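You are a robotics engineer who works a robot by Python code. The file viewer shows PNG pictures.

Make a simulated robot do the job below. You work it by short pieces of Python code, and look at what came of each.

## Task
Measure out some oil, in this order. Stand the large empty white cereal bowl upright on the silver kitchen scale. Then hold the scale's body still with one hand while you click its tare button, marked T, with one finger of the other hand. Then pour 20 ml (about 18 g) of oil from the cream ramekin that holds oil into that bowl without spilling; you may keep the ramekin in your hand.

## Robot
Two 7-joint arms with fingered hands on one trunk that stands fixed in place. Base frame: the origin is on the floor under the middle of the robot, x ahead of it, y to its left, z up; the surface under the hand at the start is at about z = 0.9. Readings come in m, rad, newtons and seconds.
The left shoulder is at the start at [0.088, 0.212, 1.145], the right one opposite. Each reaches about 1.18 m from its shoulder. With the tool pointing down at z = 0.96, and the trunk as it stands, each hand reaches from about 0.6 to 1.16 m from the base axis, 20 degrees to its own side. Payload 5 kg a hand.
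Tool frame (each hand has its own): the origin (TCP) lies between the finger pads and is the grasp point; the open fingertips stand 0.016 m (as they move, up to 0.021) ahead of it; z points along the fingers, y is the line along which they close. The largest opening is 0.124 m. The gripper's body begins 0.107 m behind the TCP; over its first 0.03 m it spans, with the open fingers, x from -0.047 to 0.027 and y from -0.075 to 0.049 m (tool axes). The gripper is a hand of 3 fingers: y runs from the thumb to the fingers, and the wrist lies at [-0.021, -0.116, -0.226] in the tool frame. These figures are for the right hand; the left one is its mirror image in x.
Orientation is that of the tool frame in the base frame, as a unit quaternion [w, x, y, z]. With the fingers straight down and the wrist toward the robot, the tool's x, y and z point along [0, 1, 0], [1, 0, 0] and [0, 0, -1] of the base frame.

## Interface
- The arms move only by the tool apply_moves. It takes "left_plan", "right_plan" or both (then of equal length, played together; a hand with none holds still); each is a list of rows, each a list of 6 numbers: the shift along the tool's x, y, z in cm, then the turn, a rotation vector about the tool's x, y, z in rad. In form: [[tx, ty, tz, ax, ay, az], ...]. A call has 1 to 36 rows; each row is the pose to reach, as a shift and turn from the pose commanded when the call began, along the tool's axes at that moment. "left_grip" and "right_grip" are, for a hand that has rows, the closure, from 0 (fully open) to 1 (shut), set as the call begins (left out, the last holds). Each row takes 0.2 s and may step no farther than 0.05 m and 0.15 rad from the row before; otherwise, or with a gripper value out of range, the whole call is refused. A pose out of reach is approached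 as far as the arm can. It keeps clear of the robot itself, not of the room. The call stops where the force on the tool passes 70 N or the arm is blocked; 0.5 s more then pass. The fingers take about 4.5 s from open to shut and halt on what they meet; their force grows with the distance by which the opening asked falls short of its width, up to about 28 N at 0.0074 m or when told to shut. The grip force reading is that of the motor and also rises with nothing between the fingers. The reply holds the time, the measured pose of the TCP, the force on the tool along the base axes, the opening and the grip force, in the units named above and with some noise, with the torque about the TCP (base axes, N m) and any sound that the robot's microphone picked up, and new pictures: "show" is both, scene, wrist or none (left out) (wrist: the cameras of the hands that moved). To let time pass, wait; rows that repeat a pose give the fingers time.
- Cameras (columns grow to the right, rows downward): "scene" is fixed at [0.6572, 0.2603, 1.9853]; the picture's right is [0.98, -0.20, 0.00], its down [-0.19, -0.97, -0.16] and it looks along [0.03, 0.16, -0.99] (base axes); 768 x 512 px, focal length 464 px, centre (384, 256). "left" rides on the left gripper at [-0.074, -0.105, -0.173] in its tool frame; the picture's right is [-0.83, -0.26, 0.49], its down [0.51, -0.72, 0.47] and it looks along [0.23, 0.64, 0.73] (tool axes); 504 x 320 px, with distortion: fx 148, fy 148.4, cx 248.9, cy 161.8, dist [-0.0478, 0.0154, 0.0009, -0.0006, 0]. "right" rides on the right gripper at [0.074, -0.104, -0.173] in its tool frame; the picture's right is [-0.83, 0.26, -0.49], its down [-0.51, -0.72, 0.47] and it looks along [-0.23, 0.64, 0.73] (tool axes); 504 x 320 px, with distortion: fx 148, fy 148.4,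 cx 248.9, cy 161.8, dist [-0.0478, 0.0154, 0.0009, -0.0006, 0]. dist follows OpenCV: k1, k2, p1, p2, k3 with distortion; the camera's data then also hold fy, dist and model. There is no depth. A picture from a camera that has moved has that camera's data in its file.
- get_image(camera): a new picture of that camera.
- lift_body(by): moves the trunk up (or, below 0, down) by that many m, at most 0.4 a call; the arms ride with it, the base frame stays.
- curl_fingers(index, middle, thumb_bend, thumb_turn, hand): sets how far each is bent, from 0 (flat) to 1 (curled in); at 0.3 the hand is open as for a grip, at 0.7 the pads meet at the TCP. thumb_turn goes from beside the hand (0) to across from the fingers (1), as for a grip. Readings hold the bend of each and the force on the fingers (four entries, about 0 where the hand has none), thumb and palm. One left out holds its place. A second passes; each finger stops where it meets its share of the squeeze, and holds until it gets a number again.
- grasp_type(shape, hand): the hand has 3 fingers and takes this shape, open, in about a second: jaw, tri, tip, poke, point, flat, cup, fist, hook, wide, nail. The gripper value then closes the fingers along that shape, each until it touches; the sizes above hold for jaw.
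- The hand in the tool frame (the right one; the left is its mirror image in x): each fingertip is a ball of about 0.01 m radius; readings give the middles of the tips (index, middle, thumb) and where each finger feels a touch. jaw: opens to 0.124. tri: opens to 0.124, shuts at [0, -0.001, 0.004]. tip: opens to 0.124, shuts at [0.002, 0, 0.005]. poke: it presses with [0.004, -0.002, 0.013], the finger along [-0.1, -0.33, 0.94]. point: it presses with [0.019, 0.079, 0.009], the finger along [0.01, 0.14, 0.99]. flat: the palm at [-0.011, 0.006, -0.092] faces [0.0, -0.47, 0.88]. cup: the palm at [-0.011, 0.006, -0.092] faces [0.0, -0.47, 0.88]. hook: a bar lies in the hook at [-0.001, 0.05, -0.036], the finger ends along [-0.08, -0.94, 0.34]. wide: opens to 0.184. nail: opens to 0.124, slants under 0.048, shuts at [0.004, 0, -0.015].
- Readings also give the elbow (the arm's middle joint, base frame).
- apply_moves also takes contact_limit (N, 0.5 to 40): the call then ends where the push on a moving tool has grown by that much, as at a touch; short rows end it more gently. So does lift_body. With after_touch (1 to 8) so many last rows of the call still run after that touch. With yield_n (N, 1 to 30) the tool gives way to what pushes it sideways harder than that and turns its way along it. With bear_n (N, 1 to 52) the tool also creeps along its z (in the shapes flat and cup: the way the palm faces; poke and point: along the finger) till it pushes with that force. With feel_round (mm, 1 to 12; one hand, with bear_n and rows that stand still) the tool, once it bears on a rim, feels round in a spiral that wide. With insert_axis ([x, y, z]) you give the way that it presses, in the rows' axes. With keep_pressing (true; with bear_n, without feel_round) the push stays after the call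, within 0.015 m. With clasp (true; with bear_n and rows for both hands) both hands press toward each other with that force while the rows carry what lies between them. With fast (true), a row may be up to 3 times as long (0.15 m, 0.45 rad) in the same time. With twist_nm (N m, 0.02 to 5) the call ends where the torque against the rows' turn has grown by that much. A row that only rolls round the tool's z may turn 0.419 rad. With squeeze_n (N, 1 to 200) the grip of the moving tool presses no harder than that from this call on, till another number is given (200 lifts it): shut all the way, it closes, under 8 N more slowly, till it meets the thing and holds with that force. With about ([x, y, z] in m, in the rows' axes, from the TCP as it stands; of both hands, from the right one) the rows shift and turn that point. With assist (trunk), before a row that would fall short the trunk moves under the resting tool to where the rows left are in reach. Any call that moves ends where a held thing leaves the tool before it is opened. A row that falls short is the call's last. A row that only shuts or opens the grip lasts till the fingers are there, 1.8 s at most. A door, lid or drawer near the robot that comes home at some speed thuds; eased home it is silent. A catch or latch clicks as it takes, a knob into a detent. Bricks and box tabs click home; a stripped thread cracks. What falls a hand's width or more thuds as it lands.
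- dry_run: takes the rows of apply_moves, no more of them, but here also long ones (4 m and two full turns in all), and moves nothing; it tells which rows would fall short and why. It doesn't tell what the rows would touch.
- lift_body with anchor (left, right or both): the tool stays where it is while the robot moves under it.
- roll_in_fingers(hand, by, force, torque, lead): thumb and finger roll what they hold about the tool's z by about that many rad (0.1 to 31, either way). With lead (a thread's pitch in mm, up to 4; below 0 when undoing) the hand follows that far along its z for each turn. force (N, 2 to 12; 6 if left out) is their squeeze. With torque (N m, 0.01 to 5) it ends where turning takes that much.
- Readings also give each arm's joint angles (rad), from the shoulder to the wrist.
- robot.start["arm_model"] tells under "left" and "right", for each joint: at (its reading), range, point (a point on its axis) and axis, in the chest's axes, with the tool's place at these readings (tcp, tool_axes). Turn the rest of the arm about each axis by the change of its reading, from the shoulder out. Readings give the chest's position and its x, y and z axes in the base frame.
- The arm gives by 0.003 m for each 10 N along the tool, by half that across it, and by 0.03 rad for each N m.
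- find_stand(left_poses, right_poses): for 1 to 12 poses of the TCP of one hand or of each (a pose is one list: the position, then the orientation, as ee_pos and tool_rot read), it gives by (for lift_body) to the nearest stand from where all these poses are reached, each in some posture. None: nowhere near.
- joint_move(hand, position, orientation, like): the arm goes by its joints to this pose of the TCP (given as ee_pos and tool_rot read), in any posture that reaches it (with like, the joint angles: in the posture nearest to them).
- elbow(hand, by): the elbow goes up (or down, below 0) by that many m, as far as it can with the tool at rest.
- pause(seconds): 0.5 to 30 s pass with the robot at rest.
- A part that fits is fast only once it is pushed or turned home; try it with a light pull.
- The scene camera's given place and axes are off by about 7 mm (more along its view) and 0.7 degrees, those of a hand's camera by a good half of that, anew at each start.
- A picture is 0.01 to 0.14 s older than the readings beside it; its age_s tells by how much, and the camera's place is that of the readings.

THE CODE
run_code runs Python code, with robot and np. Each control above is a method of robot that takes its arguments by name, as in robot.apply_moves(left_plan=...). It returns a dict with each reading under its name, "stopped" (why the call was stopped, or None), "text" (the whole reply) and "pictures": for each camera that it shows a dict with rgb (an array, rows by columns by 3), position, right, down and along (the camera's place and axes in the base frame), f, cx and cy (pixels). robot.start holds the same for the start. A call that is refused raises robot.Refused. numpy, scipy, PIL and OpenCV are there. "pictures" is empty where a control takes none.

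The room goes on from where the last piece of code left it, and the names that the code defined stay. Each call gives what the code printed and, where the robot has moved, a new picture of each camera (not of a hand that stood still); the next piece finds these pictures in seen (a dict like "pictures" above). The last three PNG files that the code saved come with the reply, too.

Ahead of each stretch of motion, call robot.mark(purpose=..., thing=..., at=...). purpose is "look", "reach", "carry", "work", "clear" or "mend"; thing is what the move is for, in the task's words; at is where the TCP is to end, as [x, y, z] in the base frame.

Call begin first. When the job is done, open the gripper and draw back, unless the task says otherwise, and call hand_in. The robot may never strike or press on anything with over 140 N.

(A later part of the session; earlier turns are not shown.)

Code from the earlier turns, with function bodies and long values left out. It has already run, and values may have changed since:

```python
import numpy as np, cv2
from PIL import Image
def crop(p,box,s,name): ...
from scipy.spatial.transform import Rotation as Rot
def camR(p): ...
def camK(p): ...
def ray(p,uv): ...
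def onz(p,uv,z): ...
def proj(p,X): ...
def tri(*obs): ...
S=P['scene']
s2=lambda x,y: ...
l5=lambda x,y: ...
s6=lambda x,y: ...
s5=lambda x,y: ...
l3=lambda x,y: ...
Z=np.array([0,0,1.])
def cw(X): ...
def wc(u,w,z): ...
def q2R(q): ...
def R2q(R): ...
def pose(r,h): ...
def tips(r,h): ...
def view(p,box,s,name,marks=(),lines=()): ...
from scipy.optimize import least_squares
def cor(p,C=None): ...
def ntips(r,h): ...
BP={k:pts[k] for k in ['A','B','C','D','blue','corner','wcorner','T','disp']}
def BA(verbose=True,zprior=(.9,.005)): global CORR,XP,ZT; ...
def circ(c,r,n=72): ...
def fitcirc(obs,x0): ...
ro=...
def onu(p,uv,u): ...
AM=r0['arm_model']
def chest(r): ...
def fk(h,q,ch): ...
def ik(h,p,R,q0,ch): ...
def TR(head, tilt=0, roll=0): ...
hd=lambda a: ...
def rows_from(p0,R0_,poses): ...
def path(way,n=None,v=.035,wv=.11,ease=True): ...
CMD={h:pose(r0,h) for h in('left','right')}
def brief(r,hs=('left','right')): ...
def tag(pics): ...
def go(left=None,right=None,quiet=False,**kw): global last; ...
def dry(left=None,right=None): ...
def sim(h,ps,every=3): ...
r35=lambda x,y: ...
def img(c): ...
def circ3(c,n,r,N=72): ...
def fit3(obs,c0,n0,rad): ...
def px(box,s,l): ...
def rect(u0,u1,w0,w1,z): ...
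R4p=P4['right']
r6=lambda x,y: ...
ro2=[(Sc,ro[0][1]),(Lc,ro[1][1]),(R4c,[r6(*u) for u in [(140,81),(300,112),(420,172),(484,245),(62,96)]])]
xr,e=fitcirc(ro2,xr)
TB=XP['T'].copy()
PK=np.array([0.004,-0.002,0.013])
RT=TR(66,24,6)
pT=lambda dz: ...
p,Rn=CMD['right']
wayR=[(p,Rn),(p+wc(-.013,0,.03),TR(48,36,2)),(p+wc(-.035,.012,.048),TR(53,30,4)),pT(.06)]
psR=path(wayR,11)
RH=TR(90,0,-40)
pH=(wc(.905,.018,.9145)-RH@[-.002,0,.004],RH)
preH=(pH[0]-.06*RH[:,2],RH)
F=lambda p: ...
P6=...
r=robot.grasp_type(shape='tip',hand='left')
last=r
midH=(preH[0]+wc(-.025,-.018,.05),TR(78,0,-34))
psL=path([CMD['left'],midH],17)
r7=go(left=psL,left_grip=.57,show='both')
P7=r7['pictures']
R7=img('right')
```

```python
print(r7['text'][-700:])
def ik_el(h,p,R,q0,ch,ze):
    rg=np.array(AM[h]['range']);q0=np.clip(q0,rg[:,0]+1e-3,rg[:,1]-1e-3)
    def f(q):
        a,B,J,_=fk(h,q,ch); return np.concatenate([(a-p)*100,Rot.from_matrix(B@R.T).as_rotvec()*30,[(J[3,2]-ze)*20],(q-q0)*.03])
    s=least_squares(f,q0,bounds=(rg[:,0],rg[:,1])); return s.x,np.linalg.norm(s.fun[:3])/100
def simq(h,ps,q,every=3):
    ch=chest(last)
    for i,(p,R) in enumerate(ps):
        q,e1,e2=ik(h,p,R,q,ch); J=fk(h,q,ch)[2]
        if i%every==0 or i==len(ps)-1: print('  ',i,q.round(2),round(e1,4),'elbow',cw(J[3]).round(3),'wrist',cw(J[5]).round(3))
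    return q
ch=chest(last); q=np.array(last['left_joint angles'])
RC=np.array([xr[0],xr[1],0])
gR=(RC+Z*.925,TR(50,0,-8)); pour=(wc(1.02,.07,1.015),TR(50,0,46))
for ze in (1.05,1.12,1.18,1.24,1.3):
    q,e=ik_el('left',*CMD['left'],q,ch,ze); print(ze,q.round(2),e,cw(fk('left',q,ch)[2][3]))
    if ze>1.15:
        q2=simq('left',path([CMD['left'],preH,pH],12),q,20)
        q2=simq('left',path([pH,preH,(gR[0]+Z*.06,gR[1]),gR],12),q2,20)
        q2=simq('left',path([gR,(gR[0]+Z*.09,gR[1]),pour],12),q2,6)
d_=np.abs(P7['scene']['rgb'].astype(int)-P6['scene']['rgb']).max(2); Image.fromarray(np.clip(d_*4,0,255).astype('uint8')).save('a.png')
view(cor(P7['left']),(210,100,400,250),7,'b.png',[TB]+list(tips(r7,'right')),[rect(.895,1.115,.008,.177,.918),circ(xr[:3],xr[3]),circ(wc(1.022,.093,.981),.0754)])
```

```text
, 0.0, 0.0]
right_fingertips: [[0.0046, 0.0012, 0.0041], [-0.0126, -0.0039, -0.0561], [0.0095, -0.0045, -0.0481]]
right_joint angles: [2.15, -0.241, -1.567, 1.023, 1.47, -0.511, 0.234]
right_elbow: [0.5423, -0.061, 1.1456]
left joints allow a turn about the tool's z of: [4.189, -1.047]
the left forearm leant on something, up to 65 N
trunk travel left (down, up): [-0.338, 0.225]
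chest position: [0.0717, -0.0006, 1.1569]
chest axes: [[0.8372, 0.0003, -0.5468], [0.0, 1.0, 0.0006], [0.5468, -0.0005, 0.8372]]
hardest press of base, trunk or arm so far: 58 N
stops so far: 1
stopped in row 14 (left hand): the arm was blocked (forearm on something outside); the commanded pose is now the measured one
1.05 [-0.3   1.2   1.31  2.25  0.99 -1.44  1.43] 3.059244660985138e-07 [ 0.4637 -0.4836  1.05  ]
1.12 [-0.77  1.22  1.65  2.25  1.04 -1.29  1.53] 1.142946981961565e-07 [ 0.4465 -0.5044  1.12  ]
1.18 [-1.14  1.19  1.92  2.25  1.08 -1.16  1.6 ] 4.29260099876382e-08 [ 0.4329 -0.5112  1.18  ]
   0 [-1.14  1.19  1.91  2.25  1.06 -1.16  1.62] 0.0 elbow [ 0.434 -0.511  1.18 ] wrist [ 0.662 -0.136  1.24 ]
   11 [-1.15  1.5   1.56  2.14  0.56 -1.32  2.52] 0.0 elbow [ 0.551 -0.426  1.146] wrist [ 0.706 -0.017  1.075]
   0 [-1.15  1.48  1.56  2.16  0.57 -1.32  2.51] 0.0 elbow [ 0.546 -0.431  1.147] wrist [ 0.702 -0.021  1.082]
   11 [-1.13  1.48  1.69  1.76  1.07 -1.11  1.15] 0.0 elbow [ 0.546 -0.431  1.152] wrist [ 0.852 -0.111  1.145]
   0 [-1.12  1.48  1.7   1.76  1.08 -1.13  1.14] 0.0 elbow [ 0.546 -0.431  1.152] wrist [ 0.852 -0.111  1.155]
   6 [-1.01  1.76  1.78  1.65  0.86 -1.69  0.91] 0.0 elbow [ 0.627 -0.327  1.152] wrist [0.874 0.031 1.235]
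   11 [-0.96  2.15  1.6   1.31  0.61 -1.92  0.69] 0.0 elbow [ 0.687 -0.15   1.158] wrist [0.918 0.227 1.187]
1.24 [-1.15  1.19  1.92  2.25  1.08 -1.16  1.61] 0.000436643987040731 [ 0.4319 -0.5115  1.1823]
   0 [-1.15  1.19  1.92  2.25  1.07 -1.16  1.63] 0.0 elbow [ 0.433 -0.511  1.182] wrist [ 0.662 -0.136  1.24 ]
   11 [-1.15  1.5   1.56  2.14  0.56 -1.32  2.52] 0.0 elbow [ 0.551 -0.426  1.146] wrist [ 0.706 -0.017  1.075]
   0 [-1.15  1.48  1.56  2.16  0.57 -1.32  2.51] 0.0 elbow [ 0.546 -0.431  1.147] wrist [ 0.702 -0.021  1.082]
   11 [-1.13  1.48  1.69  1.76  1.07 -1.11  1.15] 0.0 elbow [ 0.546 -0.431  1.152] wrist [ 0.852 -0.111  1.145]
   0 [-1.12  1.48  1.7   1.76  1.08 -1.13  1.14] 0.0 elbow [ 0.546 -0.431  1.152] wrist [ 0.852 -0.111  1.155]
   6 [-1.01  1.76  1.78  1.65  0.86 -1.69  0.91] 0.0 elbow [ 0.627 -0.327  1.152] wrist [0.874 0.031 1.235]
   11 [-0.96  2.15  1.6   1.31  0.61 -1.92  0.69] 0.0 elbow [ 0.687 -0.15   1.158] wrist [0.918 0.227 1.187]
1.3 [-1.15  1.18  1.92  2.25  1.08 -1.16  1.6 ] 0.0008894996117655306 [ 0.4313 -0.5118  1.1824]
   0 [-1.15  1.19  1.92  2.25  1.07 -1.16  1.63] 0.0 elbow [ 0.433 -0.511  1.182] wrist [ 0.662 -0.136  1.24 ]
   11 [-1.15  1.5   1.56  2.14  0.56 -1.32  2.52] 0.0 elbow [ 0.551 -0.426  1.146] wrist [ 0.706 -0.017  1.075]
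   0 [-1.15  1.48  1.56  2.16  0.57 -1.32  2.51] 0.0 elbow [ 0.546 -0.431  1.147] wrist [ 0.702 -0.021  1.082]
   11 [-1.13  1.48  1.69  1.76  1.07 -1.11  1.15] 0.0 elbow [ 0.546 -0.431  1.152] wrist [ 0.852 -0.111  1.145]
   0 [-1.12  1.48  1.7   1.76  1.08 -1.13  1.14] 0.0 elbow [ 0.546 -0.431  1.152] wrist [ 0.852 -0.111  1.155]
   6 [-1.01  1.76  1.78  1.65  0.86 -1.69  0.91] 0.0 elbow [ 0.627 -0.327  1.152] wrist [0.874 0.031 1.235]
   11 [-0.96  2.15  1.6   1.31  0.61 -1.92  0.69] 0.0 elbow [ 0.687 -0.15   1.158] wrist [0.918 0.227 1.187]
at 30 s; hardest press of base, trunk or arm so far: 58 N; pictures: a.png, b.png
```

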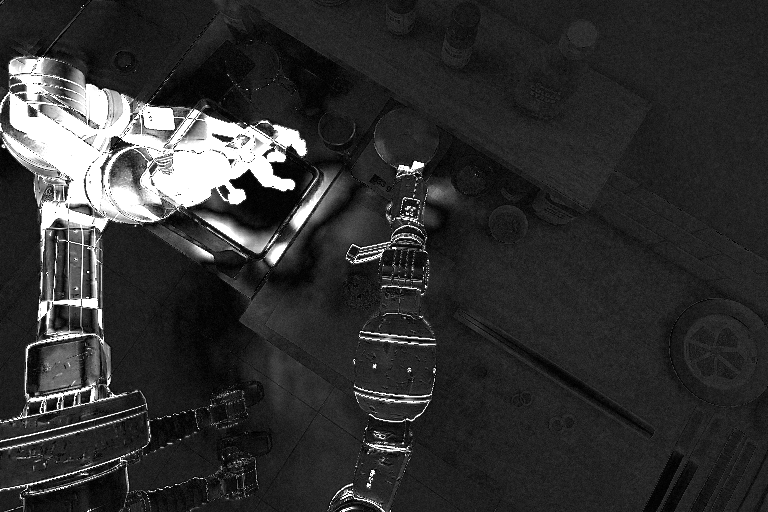

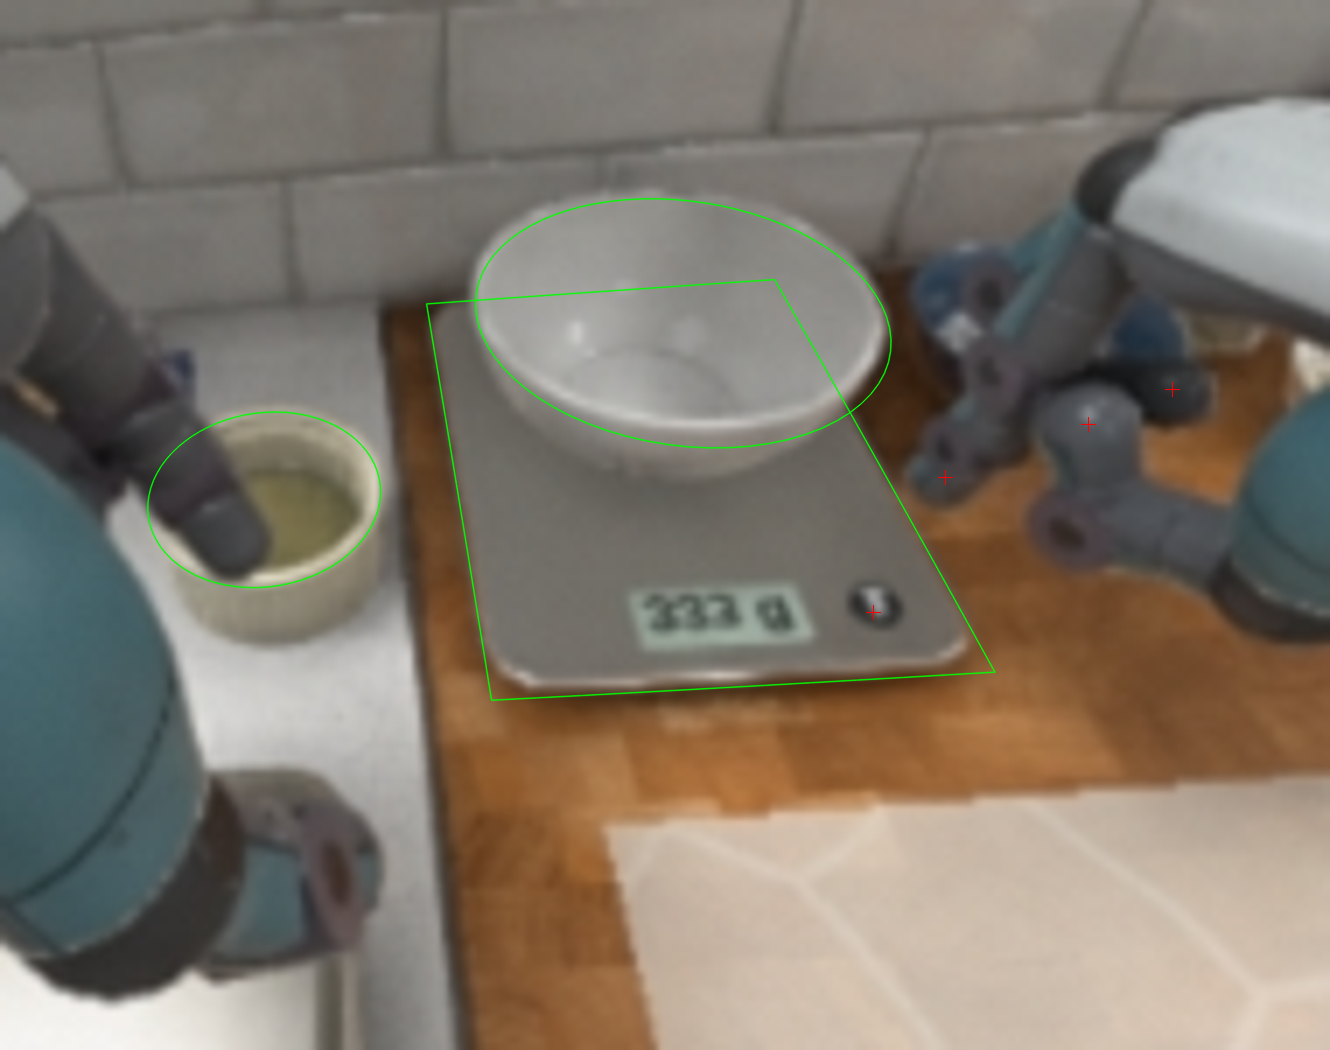

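```python
robot.mark(purpose='mend',thing='left elbow clear of the counter',at=F(CMD['left'][0]))
r=robot.elbow(hand='left',by=.18); last=r; brief(r,['left']); CMD['left']=pose(r,'left')
if r['left_elbow'][2]>1.11 and not r['stopped']:
    robot.mark(purpose='reach',thing="silver kitchen scale's body",at=F(pH[0]))
    midH=(preH[0]+wc(-.01,-.008,.025),TR(84,0,-37))
    psL=path([CMD['left'],midH],8); sim('left',psL,10)
    r8=go(left=psL,show='both'); P8=r8['pictures']
```

```text
t 33.2 stopped None
left uwz [ 0.8207 -0.0544  1.0601] {'ee_pos': [0.5419, 0.6188, 1.0601], 'tool_rot': [0.231, 0.261, 0.937, -0.021], 'force': [0.3, 0.8, 0.6], 'ft_torque': [0.0, 0.01, -0.01], 'gripper_width': 0.0538, 'grasp_force': 0.1, 'shape': 'tip', 'bend': [0.52, 0.93, 0.52, 1.0], 'finger forces': [0.0, 0.0, 0.1, 0.0, 0.1, 0.0], 'fingertips': [[-0.0004, 0.0354, 0.0055], [0.0126, -0.0034, -0.0575], [-0.0009, -0.0377, 0.0031]], 'joint angles': [-1.002, 1.21, 1.82, 2.246, 1.063, -1.218, 1.574], 'elbow': [-0.0491, 0.6708, 1.157]}
{'trunk travel left (down, up)': [-0.338, 0.225], 'chest position': [0.073, -0.0007, 1.1555], 'chest axes': [[0.8369, 0.0, -0.5474], [0.0, 1.0, 0.0001], [0.5474, -0.0001, 0.8369]], 'hardest press of base, trunk or arm so far': '58 N', 'stops so far': 1}
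0 [-1.    1.21  1.81  2.25  1.05 -1.22  1.6 ] 0.0 elbow [ 0.441 -0.507  1.155] wrist [ 0.664 -0.133  1.239]
7 [-1.05  1.35  1.64  2.24  0.74 -1.32  2.25] 0.0 elbow [ 0.499 -0.471  1.151] wrist [ 0.679 -0.066  1.155]
left err uwz [ 0.0006 -0.0007 -0.0014] [ 0.0007 -0.0003  0.0016]
t 35.3 stopped None
left uwz [ 0.8654 -0.0209  0.9858] {'ee_pos': [0.5972, 0.6267, 0.9858], 'tool_rot': [0.317, 0.049, 0.947, -0.016], 'force': [0.4, -0.3, 0.5], 'ft_torque': [0.03, 0.02, -0.01], 'gripper_width': 0.0538, 'grasp_force': 0.1, 'shape': 'tip', 'bend': [0.52, 0.93, 0.52, 1.0], 'finger forces': [0.1, 0.0, 0.0, 0.0, 0.0, 0.1], 'fingertips': [[-0.0004, 0.0354, 0.0055], [0.0126, -0.0034, -0.0575], [-0.0009, -0.0377, 0.0031]], 'joint angles': [-0.78, 1.351, 1.414, 2.238, 0.724, -1.365, 2.204], 'elbow': [0.0187, 0.6874, 1.1261]}
{"left joints allow a turn about the tool's z of": [1.396, -1.047], 'trunk travel left (down, up)': [-0.338, 0.225], 'chest position': [0.0731, -0.0007, 1.1552], 'chest axes': [[0.8367, 0.0, -0.5477], [0.0, 1.0, 0.0001], [0.5477, -0.0001, 0.8367]], 'hardest press of base, trunk or arm so far': '58 N', 'stops so far': 1}
at 35 s; hardest press of base, trunk or arm so far: 58 N; pictures: scene, left
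```

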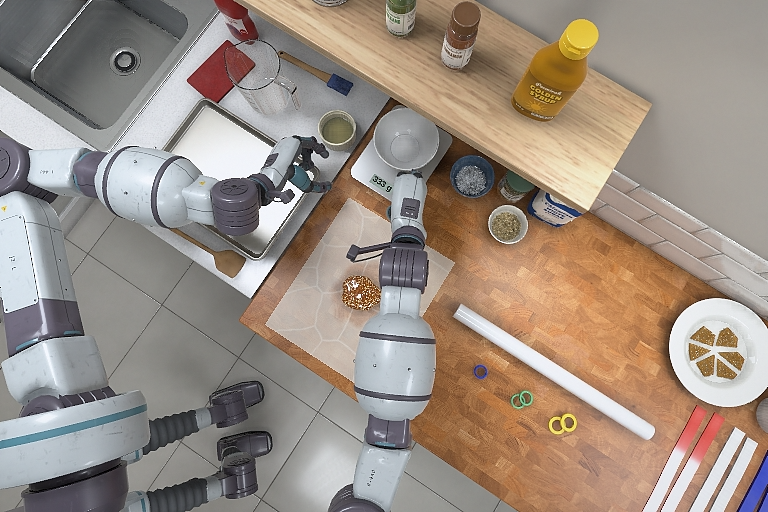

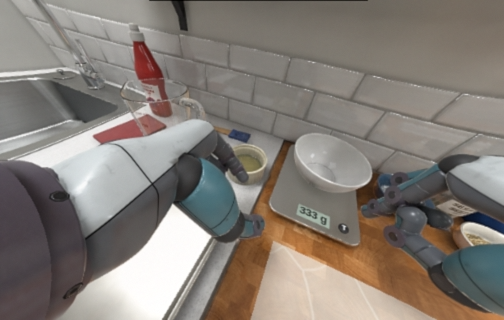

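```python
L8=P8['left']; R8=img('right')
view(cor(L8),(215,120,405,270),7,'a.png',[TB]+list(tips(r8,'right')),[rect(.895,1.115,.008,.177,.918),circ(xr[:3],xr[3]),circ(wc(1.022,.093,.981),.0754)])
view(cor(R8),(80,100,270,250),7,'b.png',[TB]+list(tips(r8,'left')),[rect(.895,1.115,.008,.177,.918),circ(xr[:3],xr[3])])
view(cor(R8),(0,0,220,200),5,'c.png',list(tips(r8,'left')))
```

```text
at 35 s; hardest press of base, trunk or arm so far: 58 N; pictures: a.png, b.png, c.png
```

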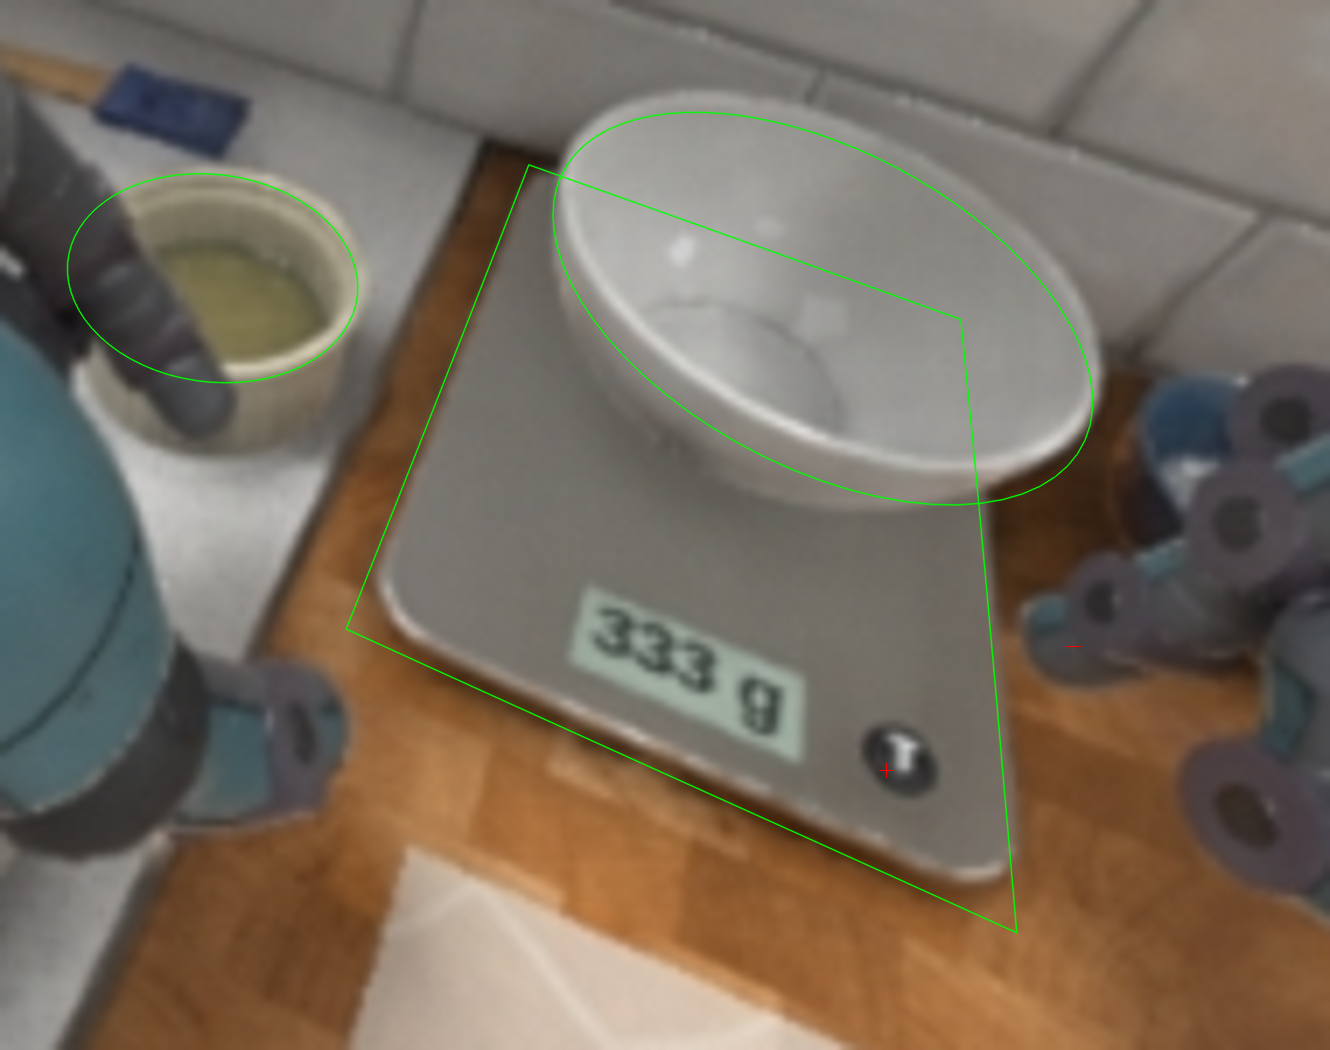

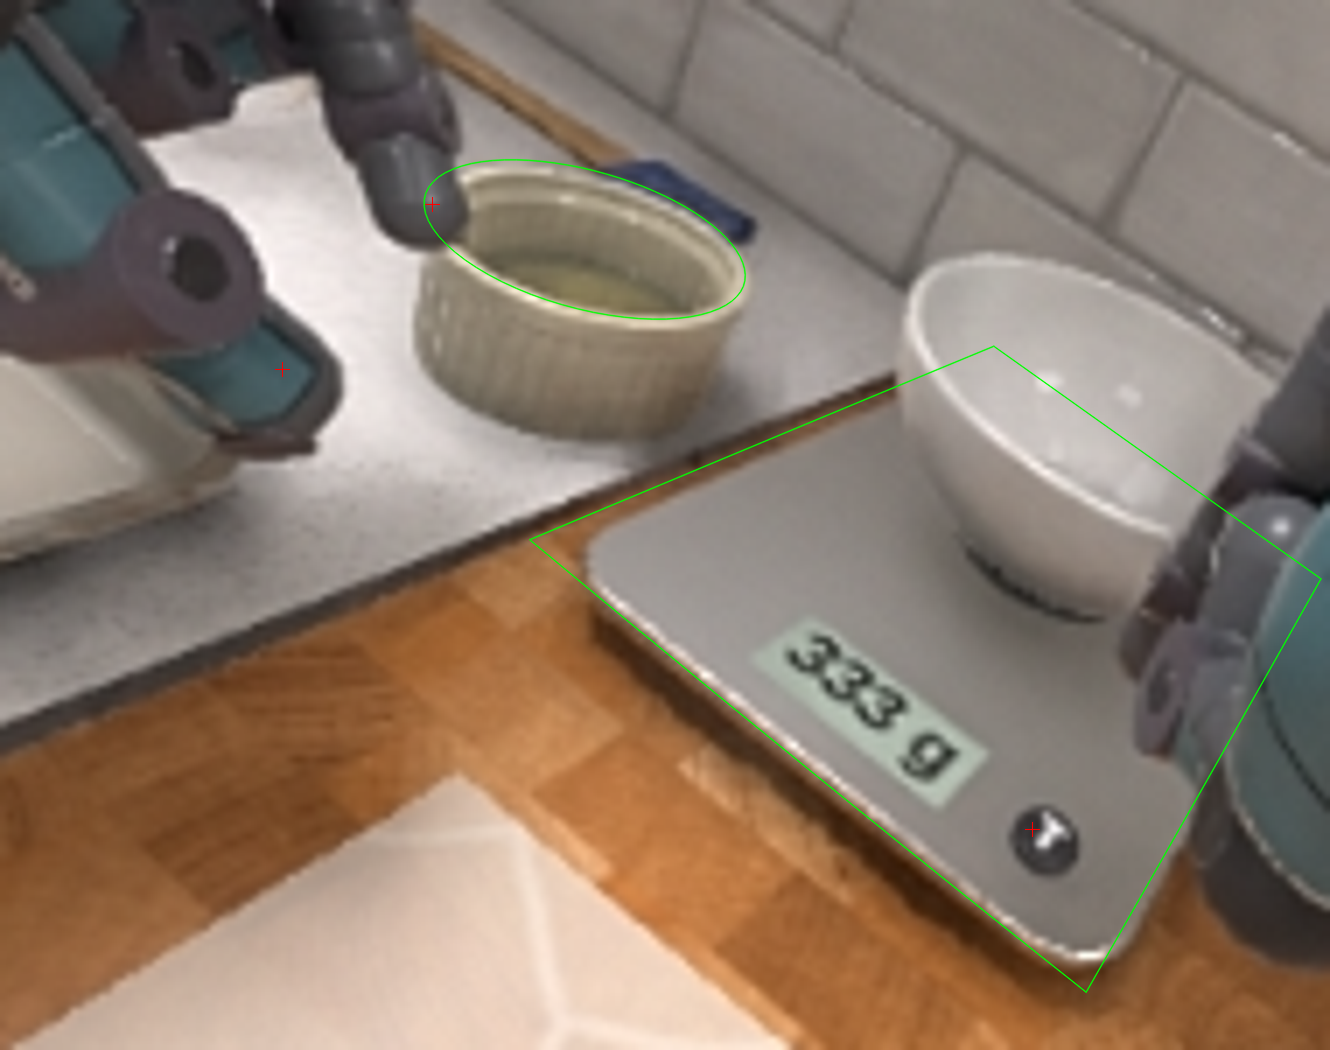

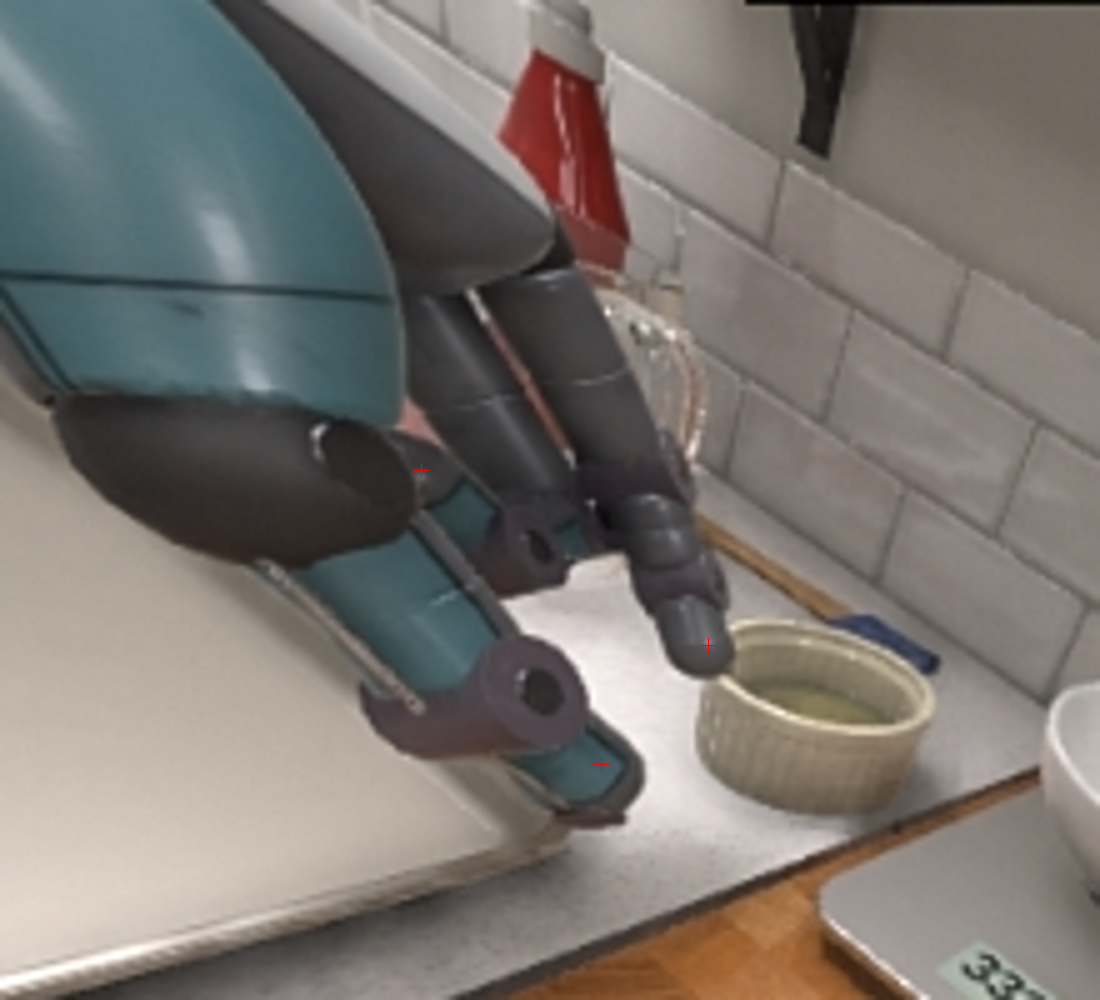

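```python
l8=lambda x,y:(215+x/7,120+y/7); r8p=lambda x,y:(80+x/7,100+y/7); l7=lambda x,y:(210+x/7,100+y/7); L7=P7['left']
for k,a,b,c in [('T',(899,759),(1045,841),(875,605)),('d1',(589,584),(809,616),(628,590)),('d2',(803,676),(989,754),(795,583)),('d3',(803,763),(941,809),(816,641)),('d4',(567,662),(751,658),(640,650)),('A',(409,846),(460,773),(606,825))]:
    BP[k]=BP[k]+[(L8,l8(*a)),(R8,r8p(*b)),(L7,l7(*c))]
BA(); Sc=cor(S); L8c,R8c,L7c,R4c=cor(L8),cor(R8),cor(L7),cor(R4p)
zs=np.mean([XP[k][2] for k in('d1','d2','d3','d4')]); print(zs)
print([cw(onz(L8c,l8(*u),zs-.002))[:2] for u in [(388,548),(480,305),(450,660),(930,877)]],[cw(onz(R8c,r8p(*u),zs-.002))[:2] for u in [(625,517),(850,420),(620,620),(1030,943)]])
xr,e=fitcirc([(Sc,ro[0][1]),(R4c,ro2[2][1]),(L8c,[l8(*u) for u in [(220,170),(320,200),(367,280),(320,362),(250,380)]]),(R8c,[r8p(*u) for u in [(520,163),(650,190),(748,275)]])],xr); print(cw(xr[:3]),xr[3],e)
xs,e=fitcirc([(cor(P6['scene']),px((310,90),6,[(381,300),(440,165),(570,110),(780,300),(730,427),(430,422)])),(L8c,[l8(*u) for u in [(560,190),(700,90),(900,140),(1050,265),(1102,375),(950,472),(750,418),(620,310)]]),(R8c,[r8p(*u) for u in [(903,315),(990,254),(1150,300),(1000,445)]])],[*wc(1.022,.093,.981),.0754]); print(cw(xs[:3]),xs[3],e)
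for z in (.912,.915,.918): print(z,[round(np.linalg.norm(onz(p,u,z)[:2]-xr[:2]),4) for p,u in [(L8c,l8(230,243)),(L8c,l8(310,280)),(R8c,r8p(600,258)),(Sc,s6(345,283)),(R4c,r6(270,227))]])
```

```text
{'scene': array([ 0.0008,  0.0061, -0.0042, -0.0081, -0.001 ,  0.0095]), 'left': array([-0.0018, -0.0015,  0.0068,  0.0073, -0.0018, -0.0007]), 'right': array([-0.0003, -0.0025, -0.0054,  0.0015,  0.0054,  0.0036])} 0.8996883646736872 27.946673328735727
A [0.6348 0.5788 0.8987] [0.8581 0.0396 0.8987] [array([-0.3, -0.4]), array([-0.7,  0.3]), array([0.8, 0.2]), array([-0.3,  0.1]), array([-0.2, -0.6]), array([0.1, 0.2])]
B [0.8505 0.3692 0.8998] [0.8624 0.3403 0.8998] [array([0.1, 0.4]), array([ 0.3, -0.2]), array([0.1, 0.4]), array([-0.4, -0.3])]
C [0.6024 0.1109 0.8994] [0.5044 0.3476 0.8994] [array([-0.3,  0.1]), array([-0.3, -0.5])]
D [0.3853 0.3186 0.8996] [0.4977 0.0471 0.8996] [array([ 0.1, -0.2]), array([ 0.2, -0. ])]
blue [0.849  0.1139 0.9036] [0.6809 0.5198 0.9036] [array([-0.1,  0.1]), array([0.1, 0.1]), array([0.2, 0.5]), array([-0.6, -0.1])]
corner [0.3272 0.3407 0.8999] [ 0.4723 -0.0095  0.8999] [array([-0.1,  0.6]), array([-0.3,  0.1])]
wcorner [0.362  0.3864 0.9045] [ 0.5292 -0.0173  0.9045] [array([-0.1,  0.1]), array([-0.1, -0. ])]
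T [0.759  0.5499 0.9175] [0.9255 0.1478 0.9175] [array([ 0.2, -0. ]), array([-0.5,  0.3]), array([0.1, 0.4]), array([-0.1,  0. ]), array([-0.1, -0.8]), array([ 0.4, -0.1])]
disp [0.72   0.5894 0.9136] [0.9259 0.0923 0.9136] [array([-0. ,  0.1]), array([-0.2,  0. ])]
g1 [0.932  0.0385 0.9174] [0.6862 0.6318 0.9174] [array([-0.1, -0.1]), array([ 0.2, -0. ])]
g2 [0.9174 0.0335 0.9017] [0.6723 0.625  0.9017] [array([ 0.1, -0. ]), array([-0.1,  0.1])]
y1 [ 1.0125 -0.0313  0.9139] [0.6938 0.7381 0.9139] [array([-0. , -0.2]), array([0.4, 0.1])]
y2 [ 0.9895 -0.0352  0.9027] [0.6747 0.7246 0.9027] [array([-0. , -0.1]), array([0.2, 0. ])]
cinn_top [0.8479 0.6353 1.4282] [1.0488 0.1503 1.4282] [array([0.1, 0.2]), array([-0.3,  0.1])]
pin [0.826  0.2603 0.9172] [0.7681 0.4    0.9172] [array([-0.2,  0.2]), array([ 0.3, -0.2]), array([-0.2, -0.1])]
d1 [0.7074 0.6182 0.917 ] [0.9374 0.063  0.917 ] [array([ 0.1, -0.1]), array([-0.1,  0. ]), array([-0.3,  0.3]), array([ 0.5, -0.6]), array([0.4, 0.3])]
d2 [0.7498 0.576  0.917 ] [0.9374 0.1229 0.917 ] [array([ 0.3, -0.2]), array([0.1, 0.3]), array([-0.1,  0.3]), array([-0.1, -0.8]), array([ 0.1, -0.1])]
d3 [0.7335 0.5587 0.9162] [0.9137 0.1236 0.9162] [array([0.5, 0.1]), array([0.1, 0.2]), array([-0.6, -0.1]), array([-0.3, -0.3]), array([ 0.6, -0.4])]
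d4 [0.6908 0.6022 0.9155] [0.9143 0.0626 0.9155] [array([ 0.2, -0.1]), array([-0. ,  0.4]), array([ 0. , -0.3]), array([-0.4, -0.3]), array([ 0.6, -0.3])]
[array([-0.6,  0.3]), array([-0.2,  0.2]), array([ 0.2, -0.2]), array([ 1.4, -5.2]), array([ 1.5, -0.2]), array([ 1.4, -0.7]), array([0.4, 1.4]), array([1.6, 0.6])]
0.9164260051560391
[array([0.9245, 0.0089]), array([1.0306, 0.0083]), array([0.9006, 0.0341]), array([0.9004, 0.1568])] [array([0.9253, 0.0084]), array([1.0206, 0.0088]), array([0.8997, 0.0356]), array([0.9011, 0.1596])]
[ 0.9753 -0.0688  0.9458] 0.04528976371772371 [ 0.2  0.4 -0.5  0.2  0.6  0.3 -0.4 -0.2  0.2  1.2  0.9 -0.8 -0.6 -0.9 -0.3 -0.3  1.   0.9 -0.1  0.1 -0.4]
[1.0279 0.092  0.984 ] 0.07562985920280908 [-0.1 -0.7 -0.6  0.3  0.9  0.4  0.4  0.4  0.7 -0.6 -0.4 -0.8  0.3 -0.4  0.6  0.2  0.1 -0.2]
0.912 [np.float64(0.0432), np.float64(0.0434), np.float64(0.0497), np.float64(0.0429), np.float64(0.0477)]
0.915 [np.float64(0.0401), np.float64(0.0411), np.float64(0.0442), np.float64(0.0415), np.float64(0.041)]
0.918 [np.float64(0.0369), np.float64(0.0389), np.float64(0.0388), np.float64(0.04), np.float64(0.0342)]
at 35 s; hardest press of base, trunk or arm so far: 58 N; pictures: none, as the robot has not moved
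```

```python
TB=XP['T'].copy()
pH=(wc(.9095,.018,.9142)-RH@[-.0006,-.001,.0043],RH)
nearH=(pH[0]-.015*RH[:,2]+Z*.003,RH)
robot.mark(purpose='reach',thing="silver kitchen scale's body",at=F(pH[0]))
r=go(left=path([CMD['left'],(pH[0]-.045*RH[:,2]+Z*.008,RH),nearH],7),right=path([CMD['right'],pT(.022)],7))
if not r['stopped'] and r['left_elbow'][2]>1.05:
    r9=go(left=path([nearH,pH],5),contact_limit=3,show='both'); P9=r9['pictures']; R9=img('right')
    view(cor(P9['left']),(215,120,405,270),6,'a.png',[TB])
    view(cor(R9),(80,100,270,250),6,'b.png',[TB])
    view(cor(P9['scene']),(290,90,450,230),6,'c.png',tips(r9,'left'))
```

```text
left err uwz [ 0.0018 -0.0013 -0.0023] [0.0012 0.0002 0.0026]
right err uwz [-0.0004 -0.0012 -0.0005] [-0.0008  0.0025 -0.0001]
t 37.0 stopped None
left uwz [0.9029 0.0069 0.9293] {'ee_pos': [0.6433, 0.6336, 0.9293], 'tool_rot': [0.342, -0.001, 0.94, 0.001], 'force': [-0.7, -0.3, 0.7], 'ft_torque': [-0.01, 0.0, -0.04], 'gripper_width': 0.0538, 'grasp_force': 0.1, 'shape': 'tip', 'bend': [0.52, 0.93, 0.52, 1.0], 'finger forces': [0.1, 0.1, 0.1, 0.0, 0.0, 0.0], 'fingertips': [[-0.0004, 0.0354, 0.0055], [0.0126, -0.0034, -0.0575], [-0.0009, -0.0377, 0.0031]], 'joint angles': [-0.822, 1.47, 1.279, 2.152, 0.572, -1.342, 2.459], 'elbow': [0.0752, 0.6952, 1.1322]}
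right uwz [0.9238 0.1528 0.9512] {'ee_pos': [0.7613, 0.5452, 0.9512], 'tool_rot': [-0.008, 0.214, 0.953, 0.213], 'force': [-0.9, 0.0, 0.2], 'ft_torque': [-0.01, 0.03, 0.0], 'gripper_width': 0.0001, 'grasp_force': 0.2, 'shape': 'poke', 'bend': [0.71, 0.93, 1.0, 1.0], 'finger forces': [0.0, 0.0, 0.0, 0.0, 0.0, 0.1], 'fingertips': [[0.0046, 0.0012, 0.0041], [-0.0126, -0.0039, -0.0561], [0.0095, -0.0045, -0.0481]], 'joint angles': [2.103, -0.253, -1.59, 0.993, 1.461, -0.475, 0.206], 'elbow': [0.5444, -0.0578, 1.1238]}
{"left joints allow a turn about the tool's z of": [6.283, -0.873], "right joints allow a turn about the tool's z of": [0.0, 0.0], 'trunk travel left (down, up)': [-0.338, 0.225], 'chest position': [0.0729, -0.0005, 1.1554], 'chest axes': [[0.8369, -0.0001, -0.5474], [0.0, 1.0, -0.0001], [0.5474, 0.0, 0.8369]], 'hardest press of base, trunk or arm so far': '58 N', 'stops so far': 1}
left err uwz [ 0.0001 -0.0002 -0.0001] [-0.0007  0.0002  0.0019]
t 38.5 stopped None
left uwz [0.908  0.0148 0.917 ] {'ee_pos': [0.6525, 0.6316, 0.917], 'tool_rot': [0.342, -0.001, 0.94, 0.0], 'force': [0.3, -0.9, 1.2], 'ft_torque': [-0.03, -0.01, -0.04], 'gripper_width': 0.0538, 'grasp_force': 0.1, 'shape': 'tip', 'bend': [0.52, 0.93, 0.52, 1.0], 'finger forces': [0.1, 0.0, 0.1, 0.0, 0.6, 0.0], 'fingertips': [[-0.0004, 0.0354, 0.0055], [0.0126, -0.0034, -0.0575], [-0.0009, -0.0377, 0.0031]], 'touch': [None, None, [0.0087, -0.0409, 0.0155]], 'joint angles': [-0.829, 1.497, 1.253, 2.129, 0.555, -1.326, 2.489], 'elbow': [0.0909, 0.6899, 1.1334]}
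{"left joints allow a turn about the tool's z of": [6.283, -0.873], 'trunk travel left (down, up)': [-0.338, 0.225], 'chest position': [0.073, -0.0007, 1.1554], 'chest axes': [[0.8369, 0.0, -0.5474], [0.0, 1.0, 0.0001], [0.5474, -0.0001, 0.8369]], 'hardest press of base, trunk or arm so far': '58 N', 'stops so far': 1}
at 39 s; hardest press of base, trunk or arm so far: 58 N; pictures: scene, right, left, a.png, b.png, c.png
```

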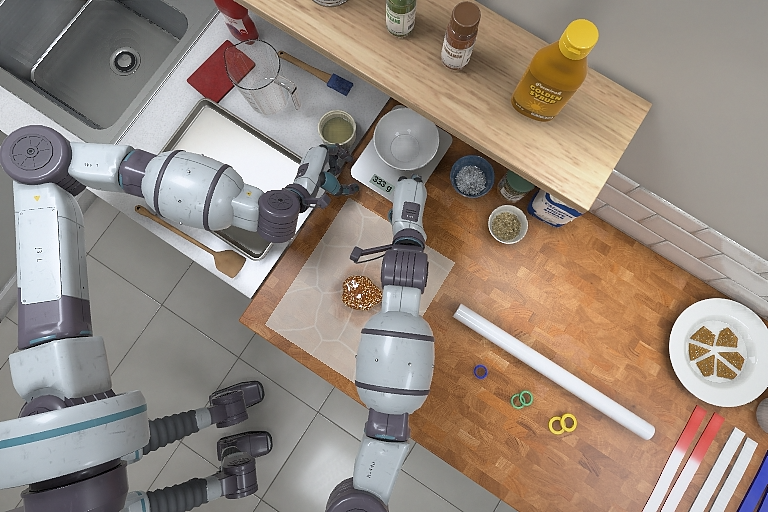

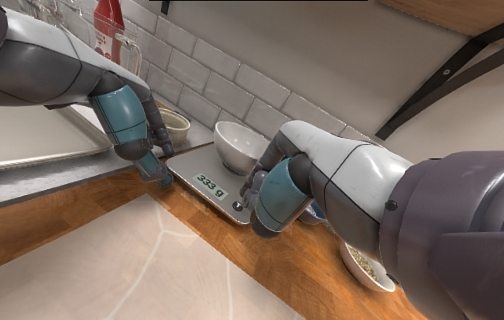

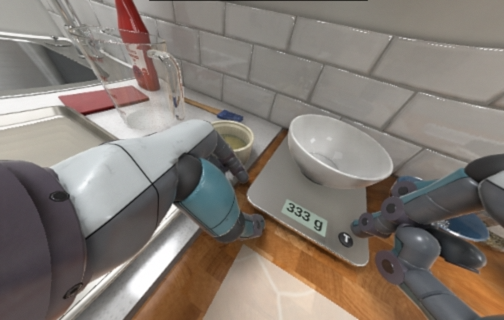

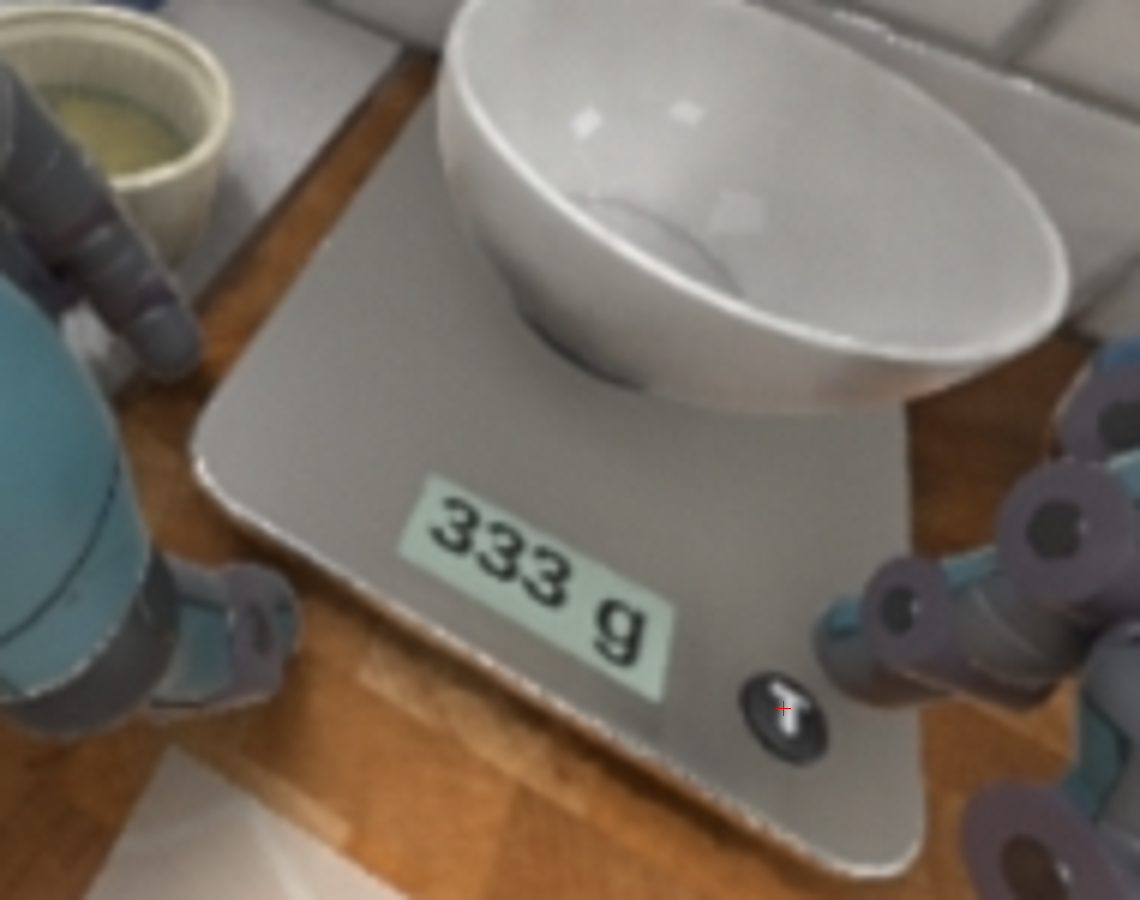

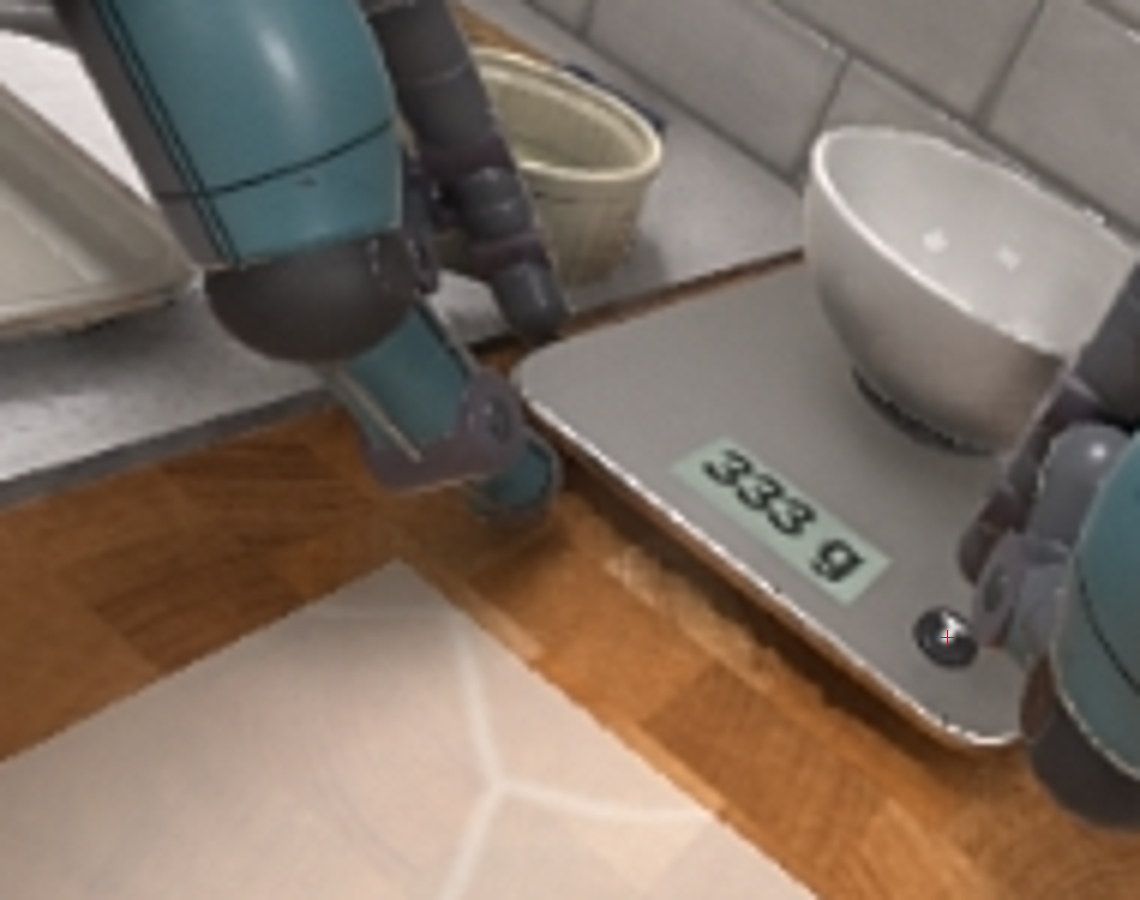

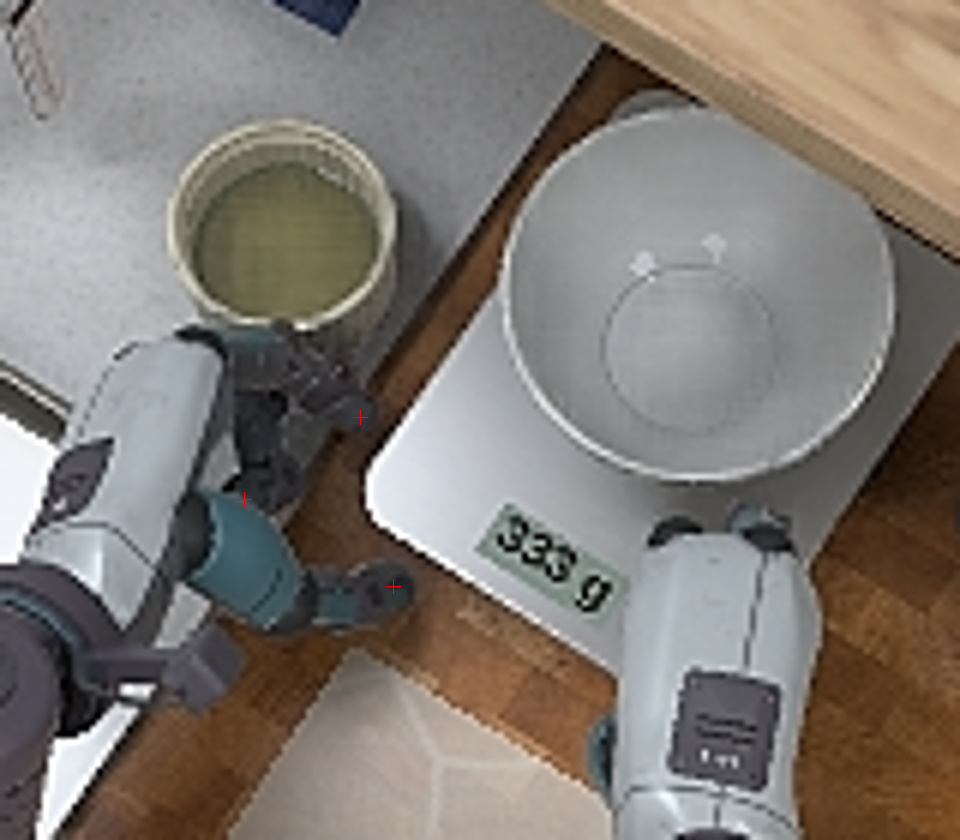

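```python
robot.mark(purpose='work',thing="silver kitchen scale's body",at=F(pH[0]))
pH2=(pH[0]+Z*.0008,RH)
r10=go(left=[pH2],left_grip=1,squeeze_n=4,show='both'); P10=r10['pictures']; R10=img('right')
RS=rect(.900,1.12,.008,.178,.9155)
view(cor(P10['left']),(215,120,405,270),6,'a.png',[TB],[RS])
view(cor(R10),(80,100,270,250),6,'b.png',[TB],[RS])
view(cor(P10['scene']),(290,90,450,230),6,'c.png',tips(r10,'left'))
```

```text
left err uwz [-0.     -0.0012 -0.0016] [-0.0007  0.0002  0.0019]
t 40.3 stopped None
left uwz [0.9079 0.0139 0.9163] {'ee_pos': [0.6518, 0.6322, 0.9163], 'tool_rot': [0.342, -0.001, 0.94, 0.0], 'force': [-2.2, 0.8, 0.1], 'ft_torque': [0.01, 0.03, 0.02], 'gripper_width': 0.029, 'grasp_force': 2.6, 'shape': 'tip', 'bend': [0.61, 0.96, 0.59, 1.0], 'finger forces': [2.5, 0.1, 0.0, 0.0, 2.5, 0.0], 'fingertips': [[-0.0023, 0.0218, 0.0045], [0.0131, -0.0038, -0.0616], [0.0003, -0.0269, 0.0024]], 'touch': [[-0.0058, 0.016, 0.0088], None, [-0.002, -0.0232, 0.01]], 'joint angles': [-0.829, 1.496, 1.255, 2.129, 0.555, -1.328, 2.489], 'elbow': [0.0894, 0.6913, 1.132]}
{"left joints allow a turn about the tool's z of": [6.283, -0.873], 'trunk travel left (down, up)': [-0.338, 0.225], 'chest position': [0.0728, -0.0006, 1.1554], 'chest axes': [[0.8369, 0.0, -0.5473], [0.0, 1.0, 0.0], [0.5473, 0.0, 0.8369]], 'hardest press of base, trunk or arm so far': '58 N', 'stops so far': 1}
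at 40 s; hardest press of base, trunk or arm so far: 58 N; pictures: scene, left, a.png, b.png, c.png
```

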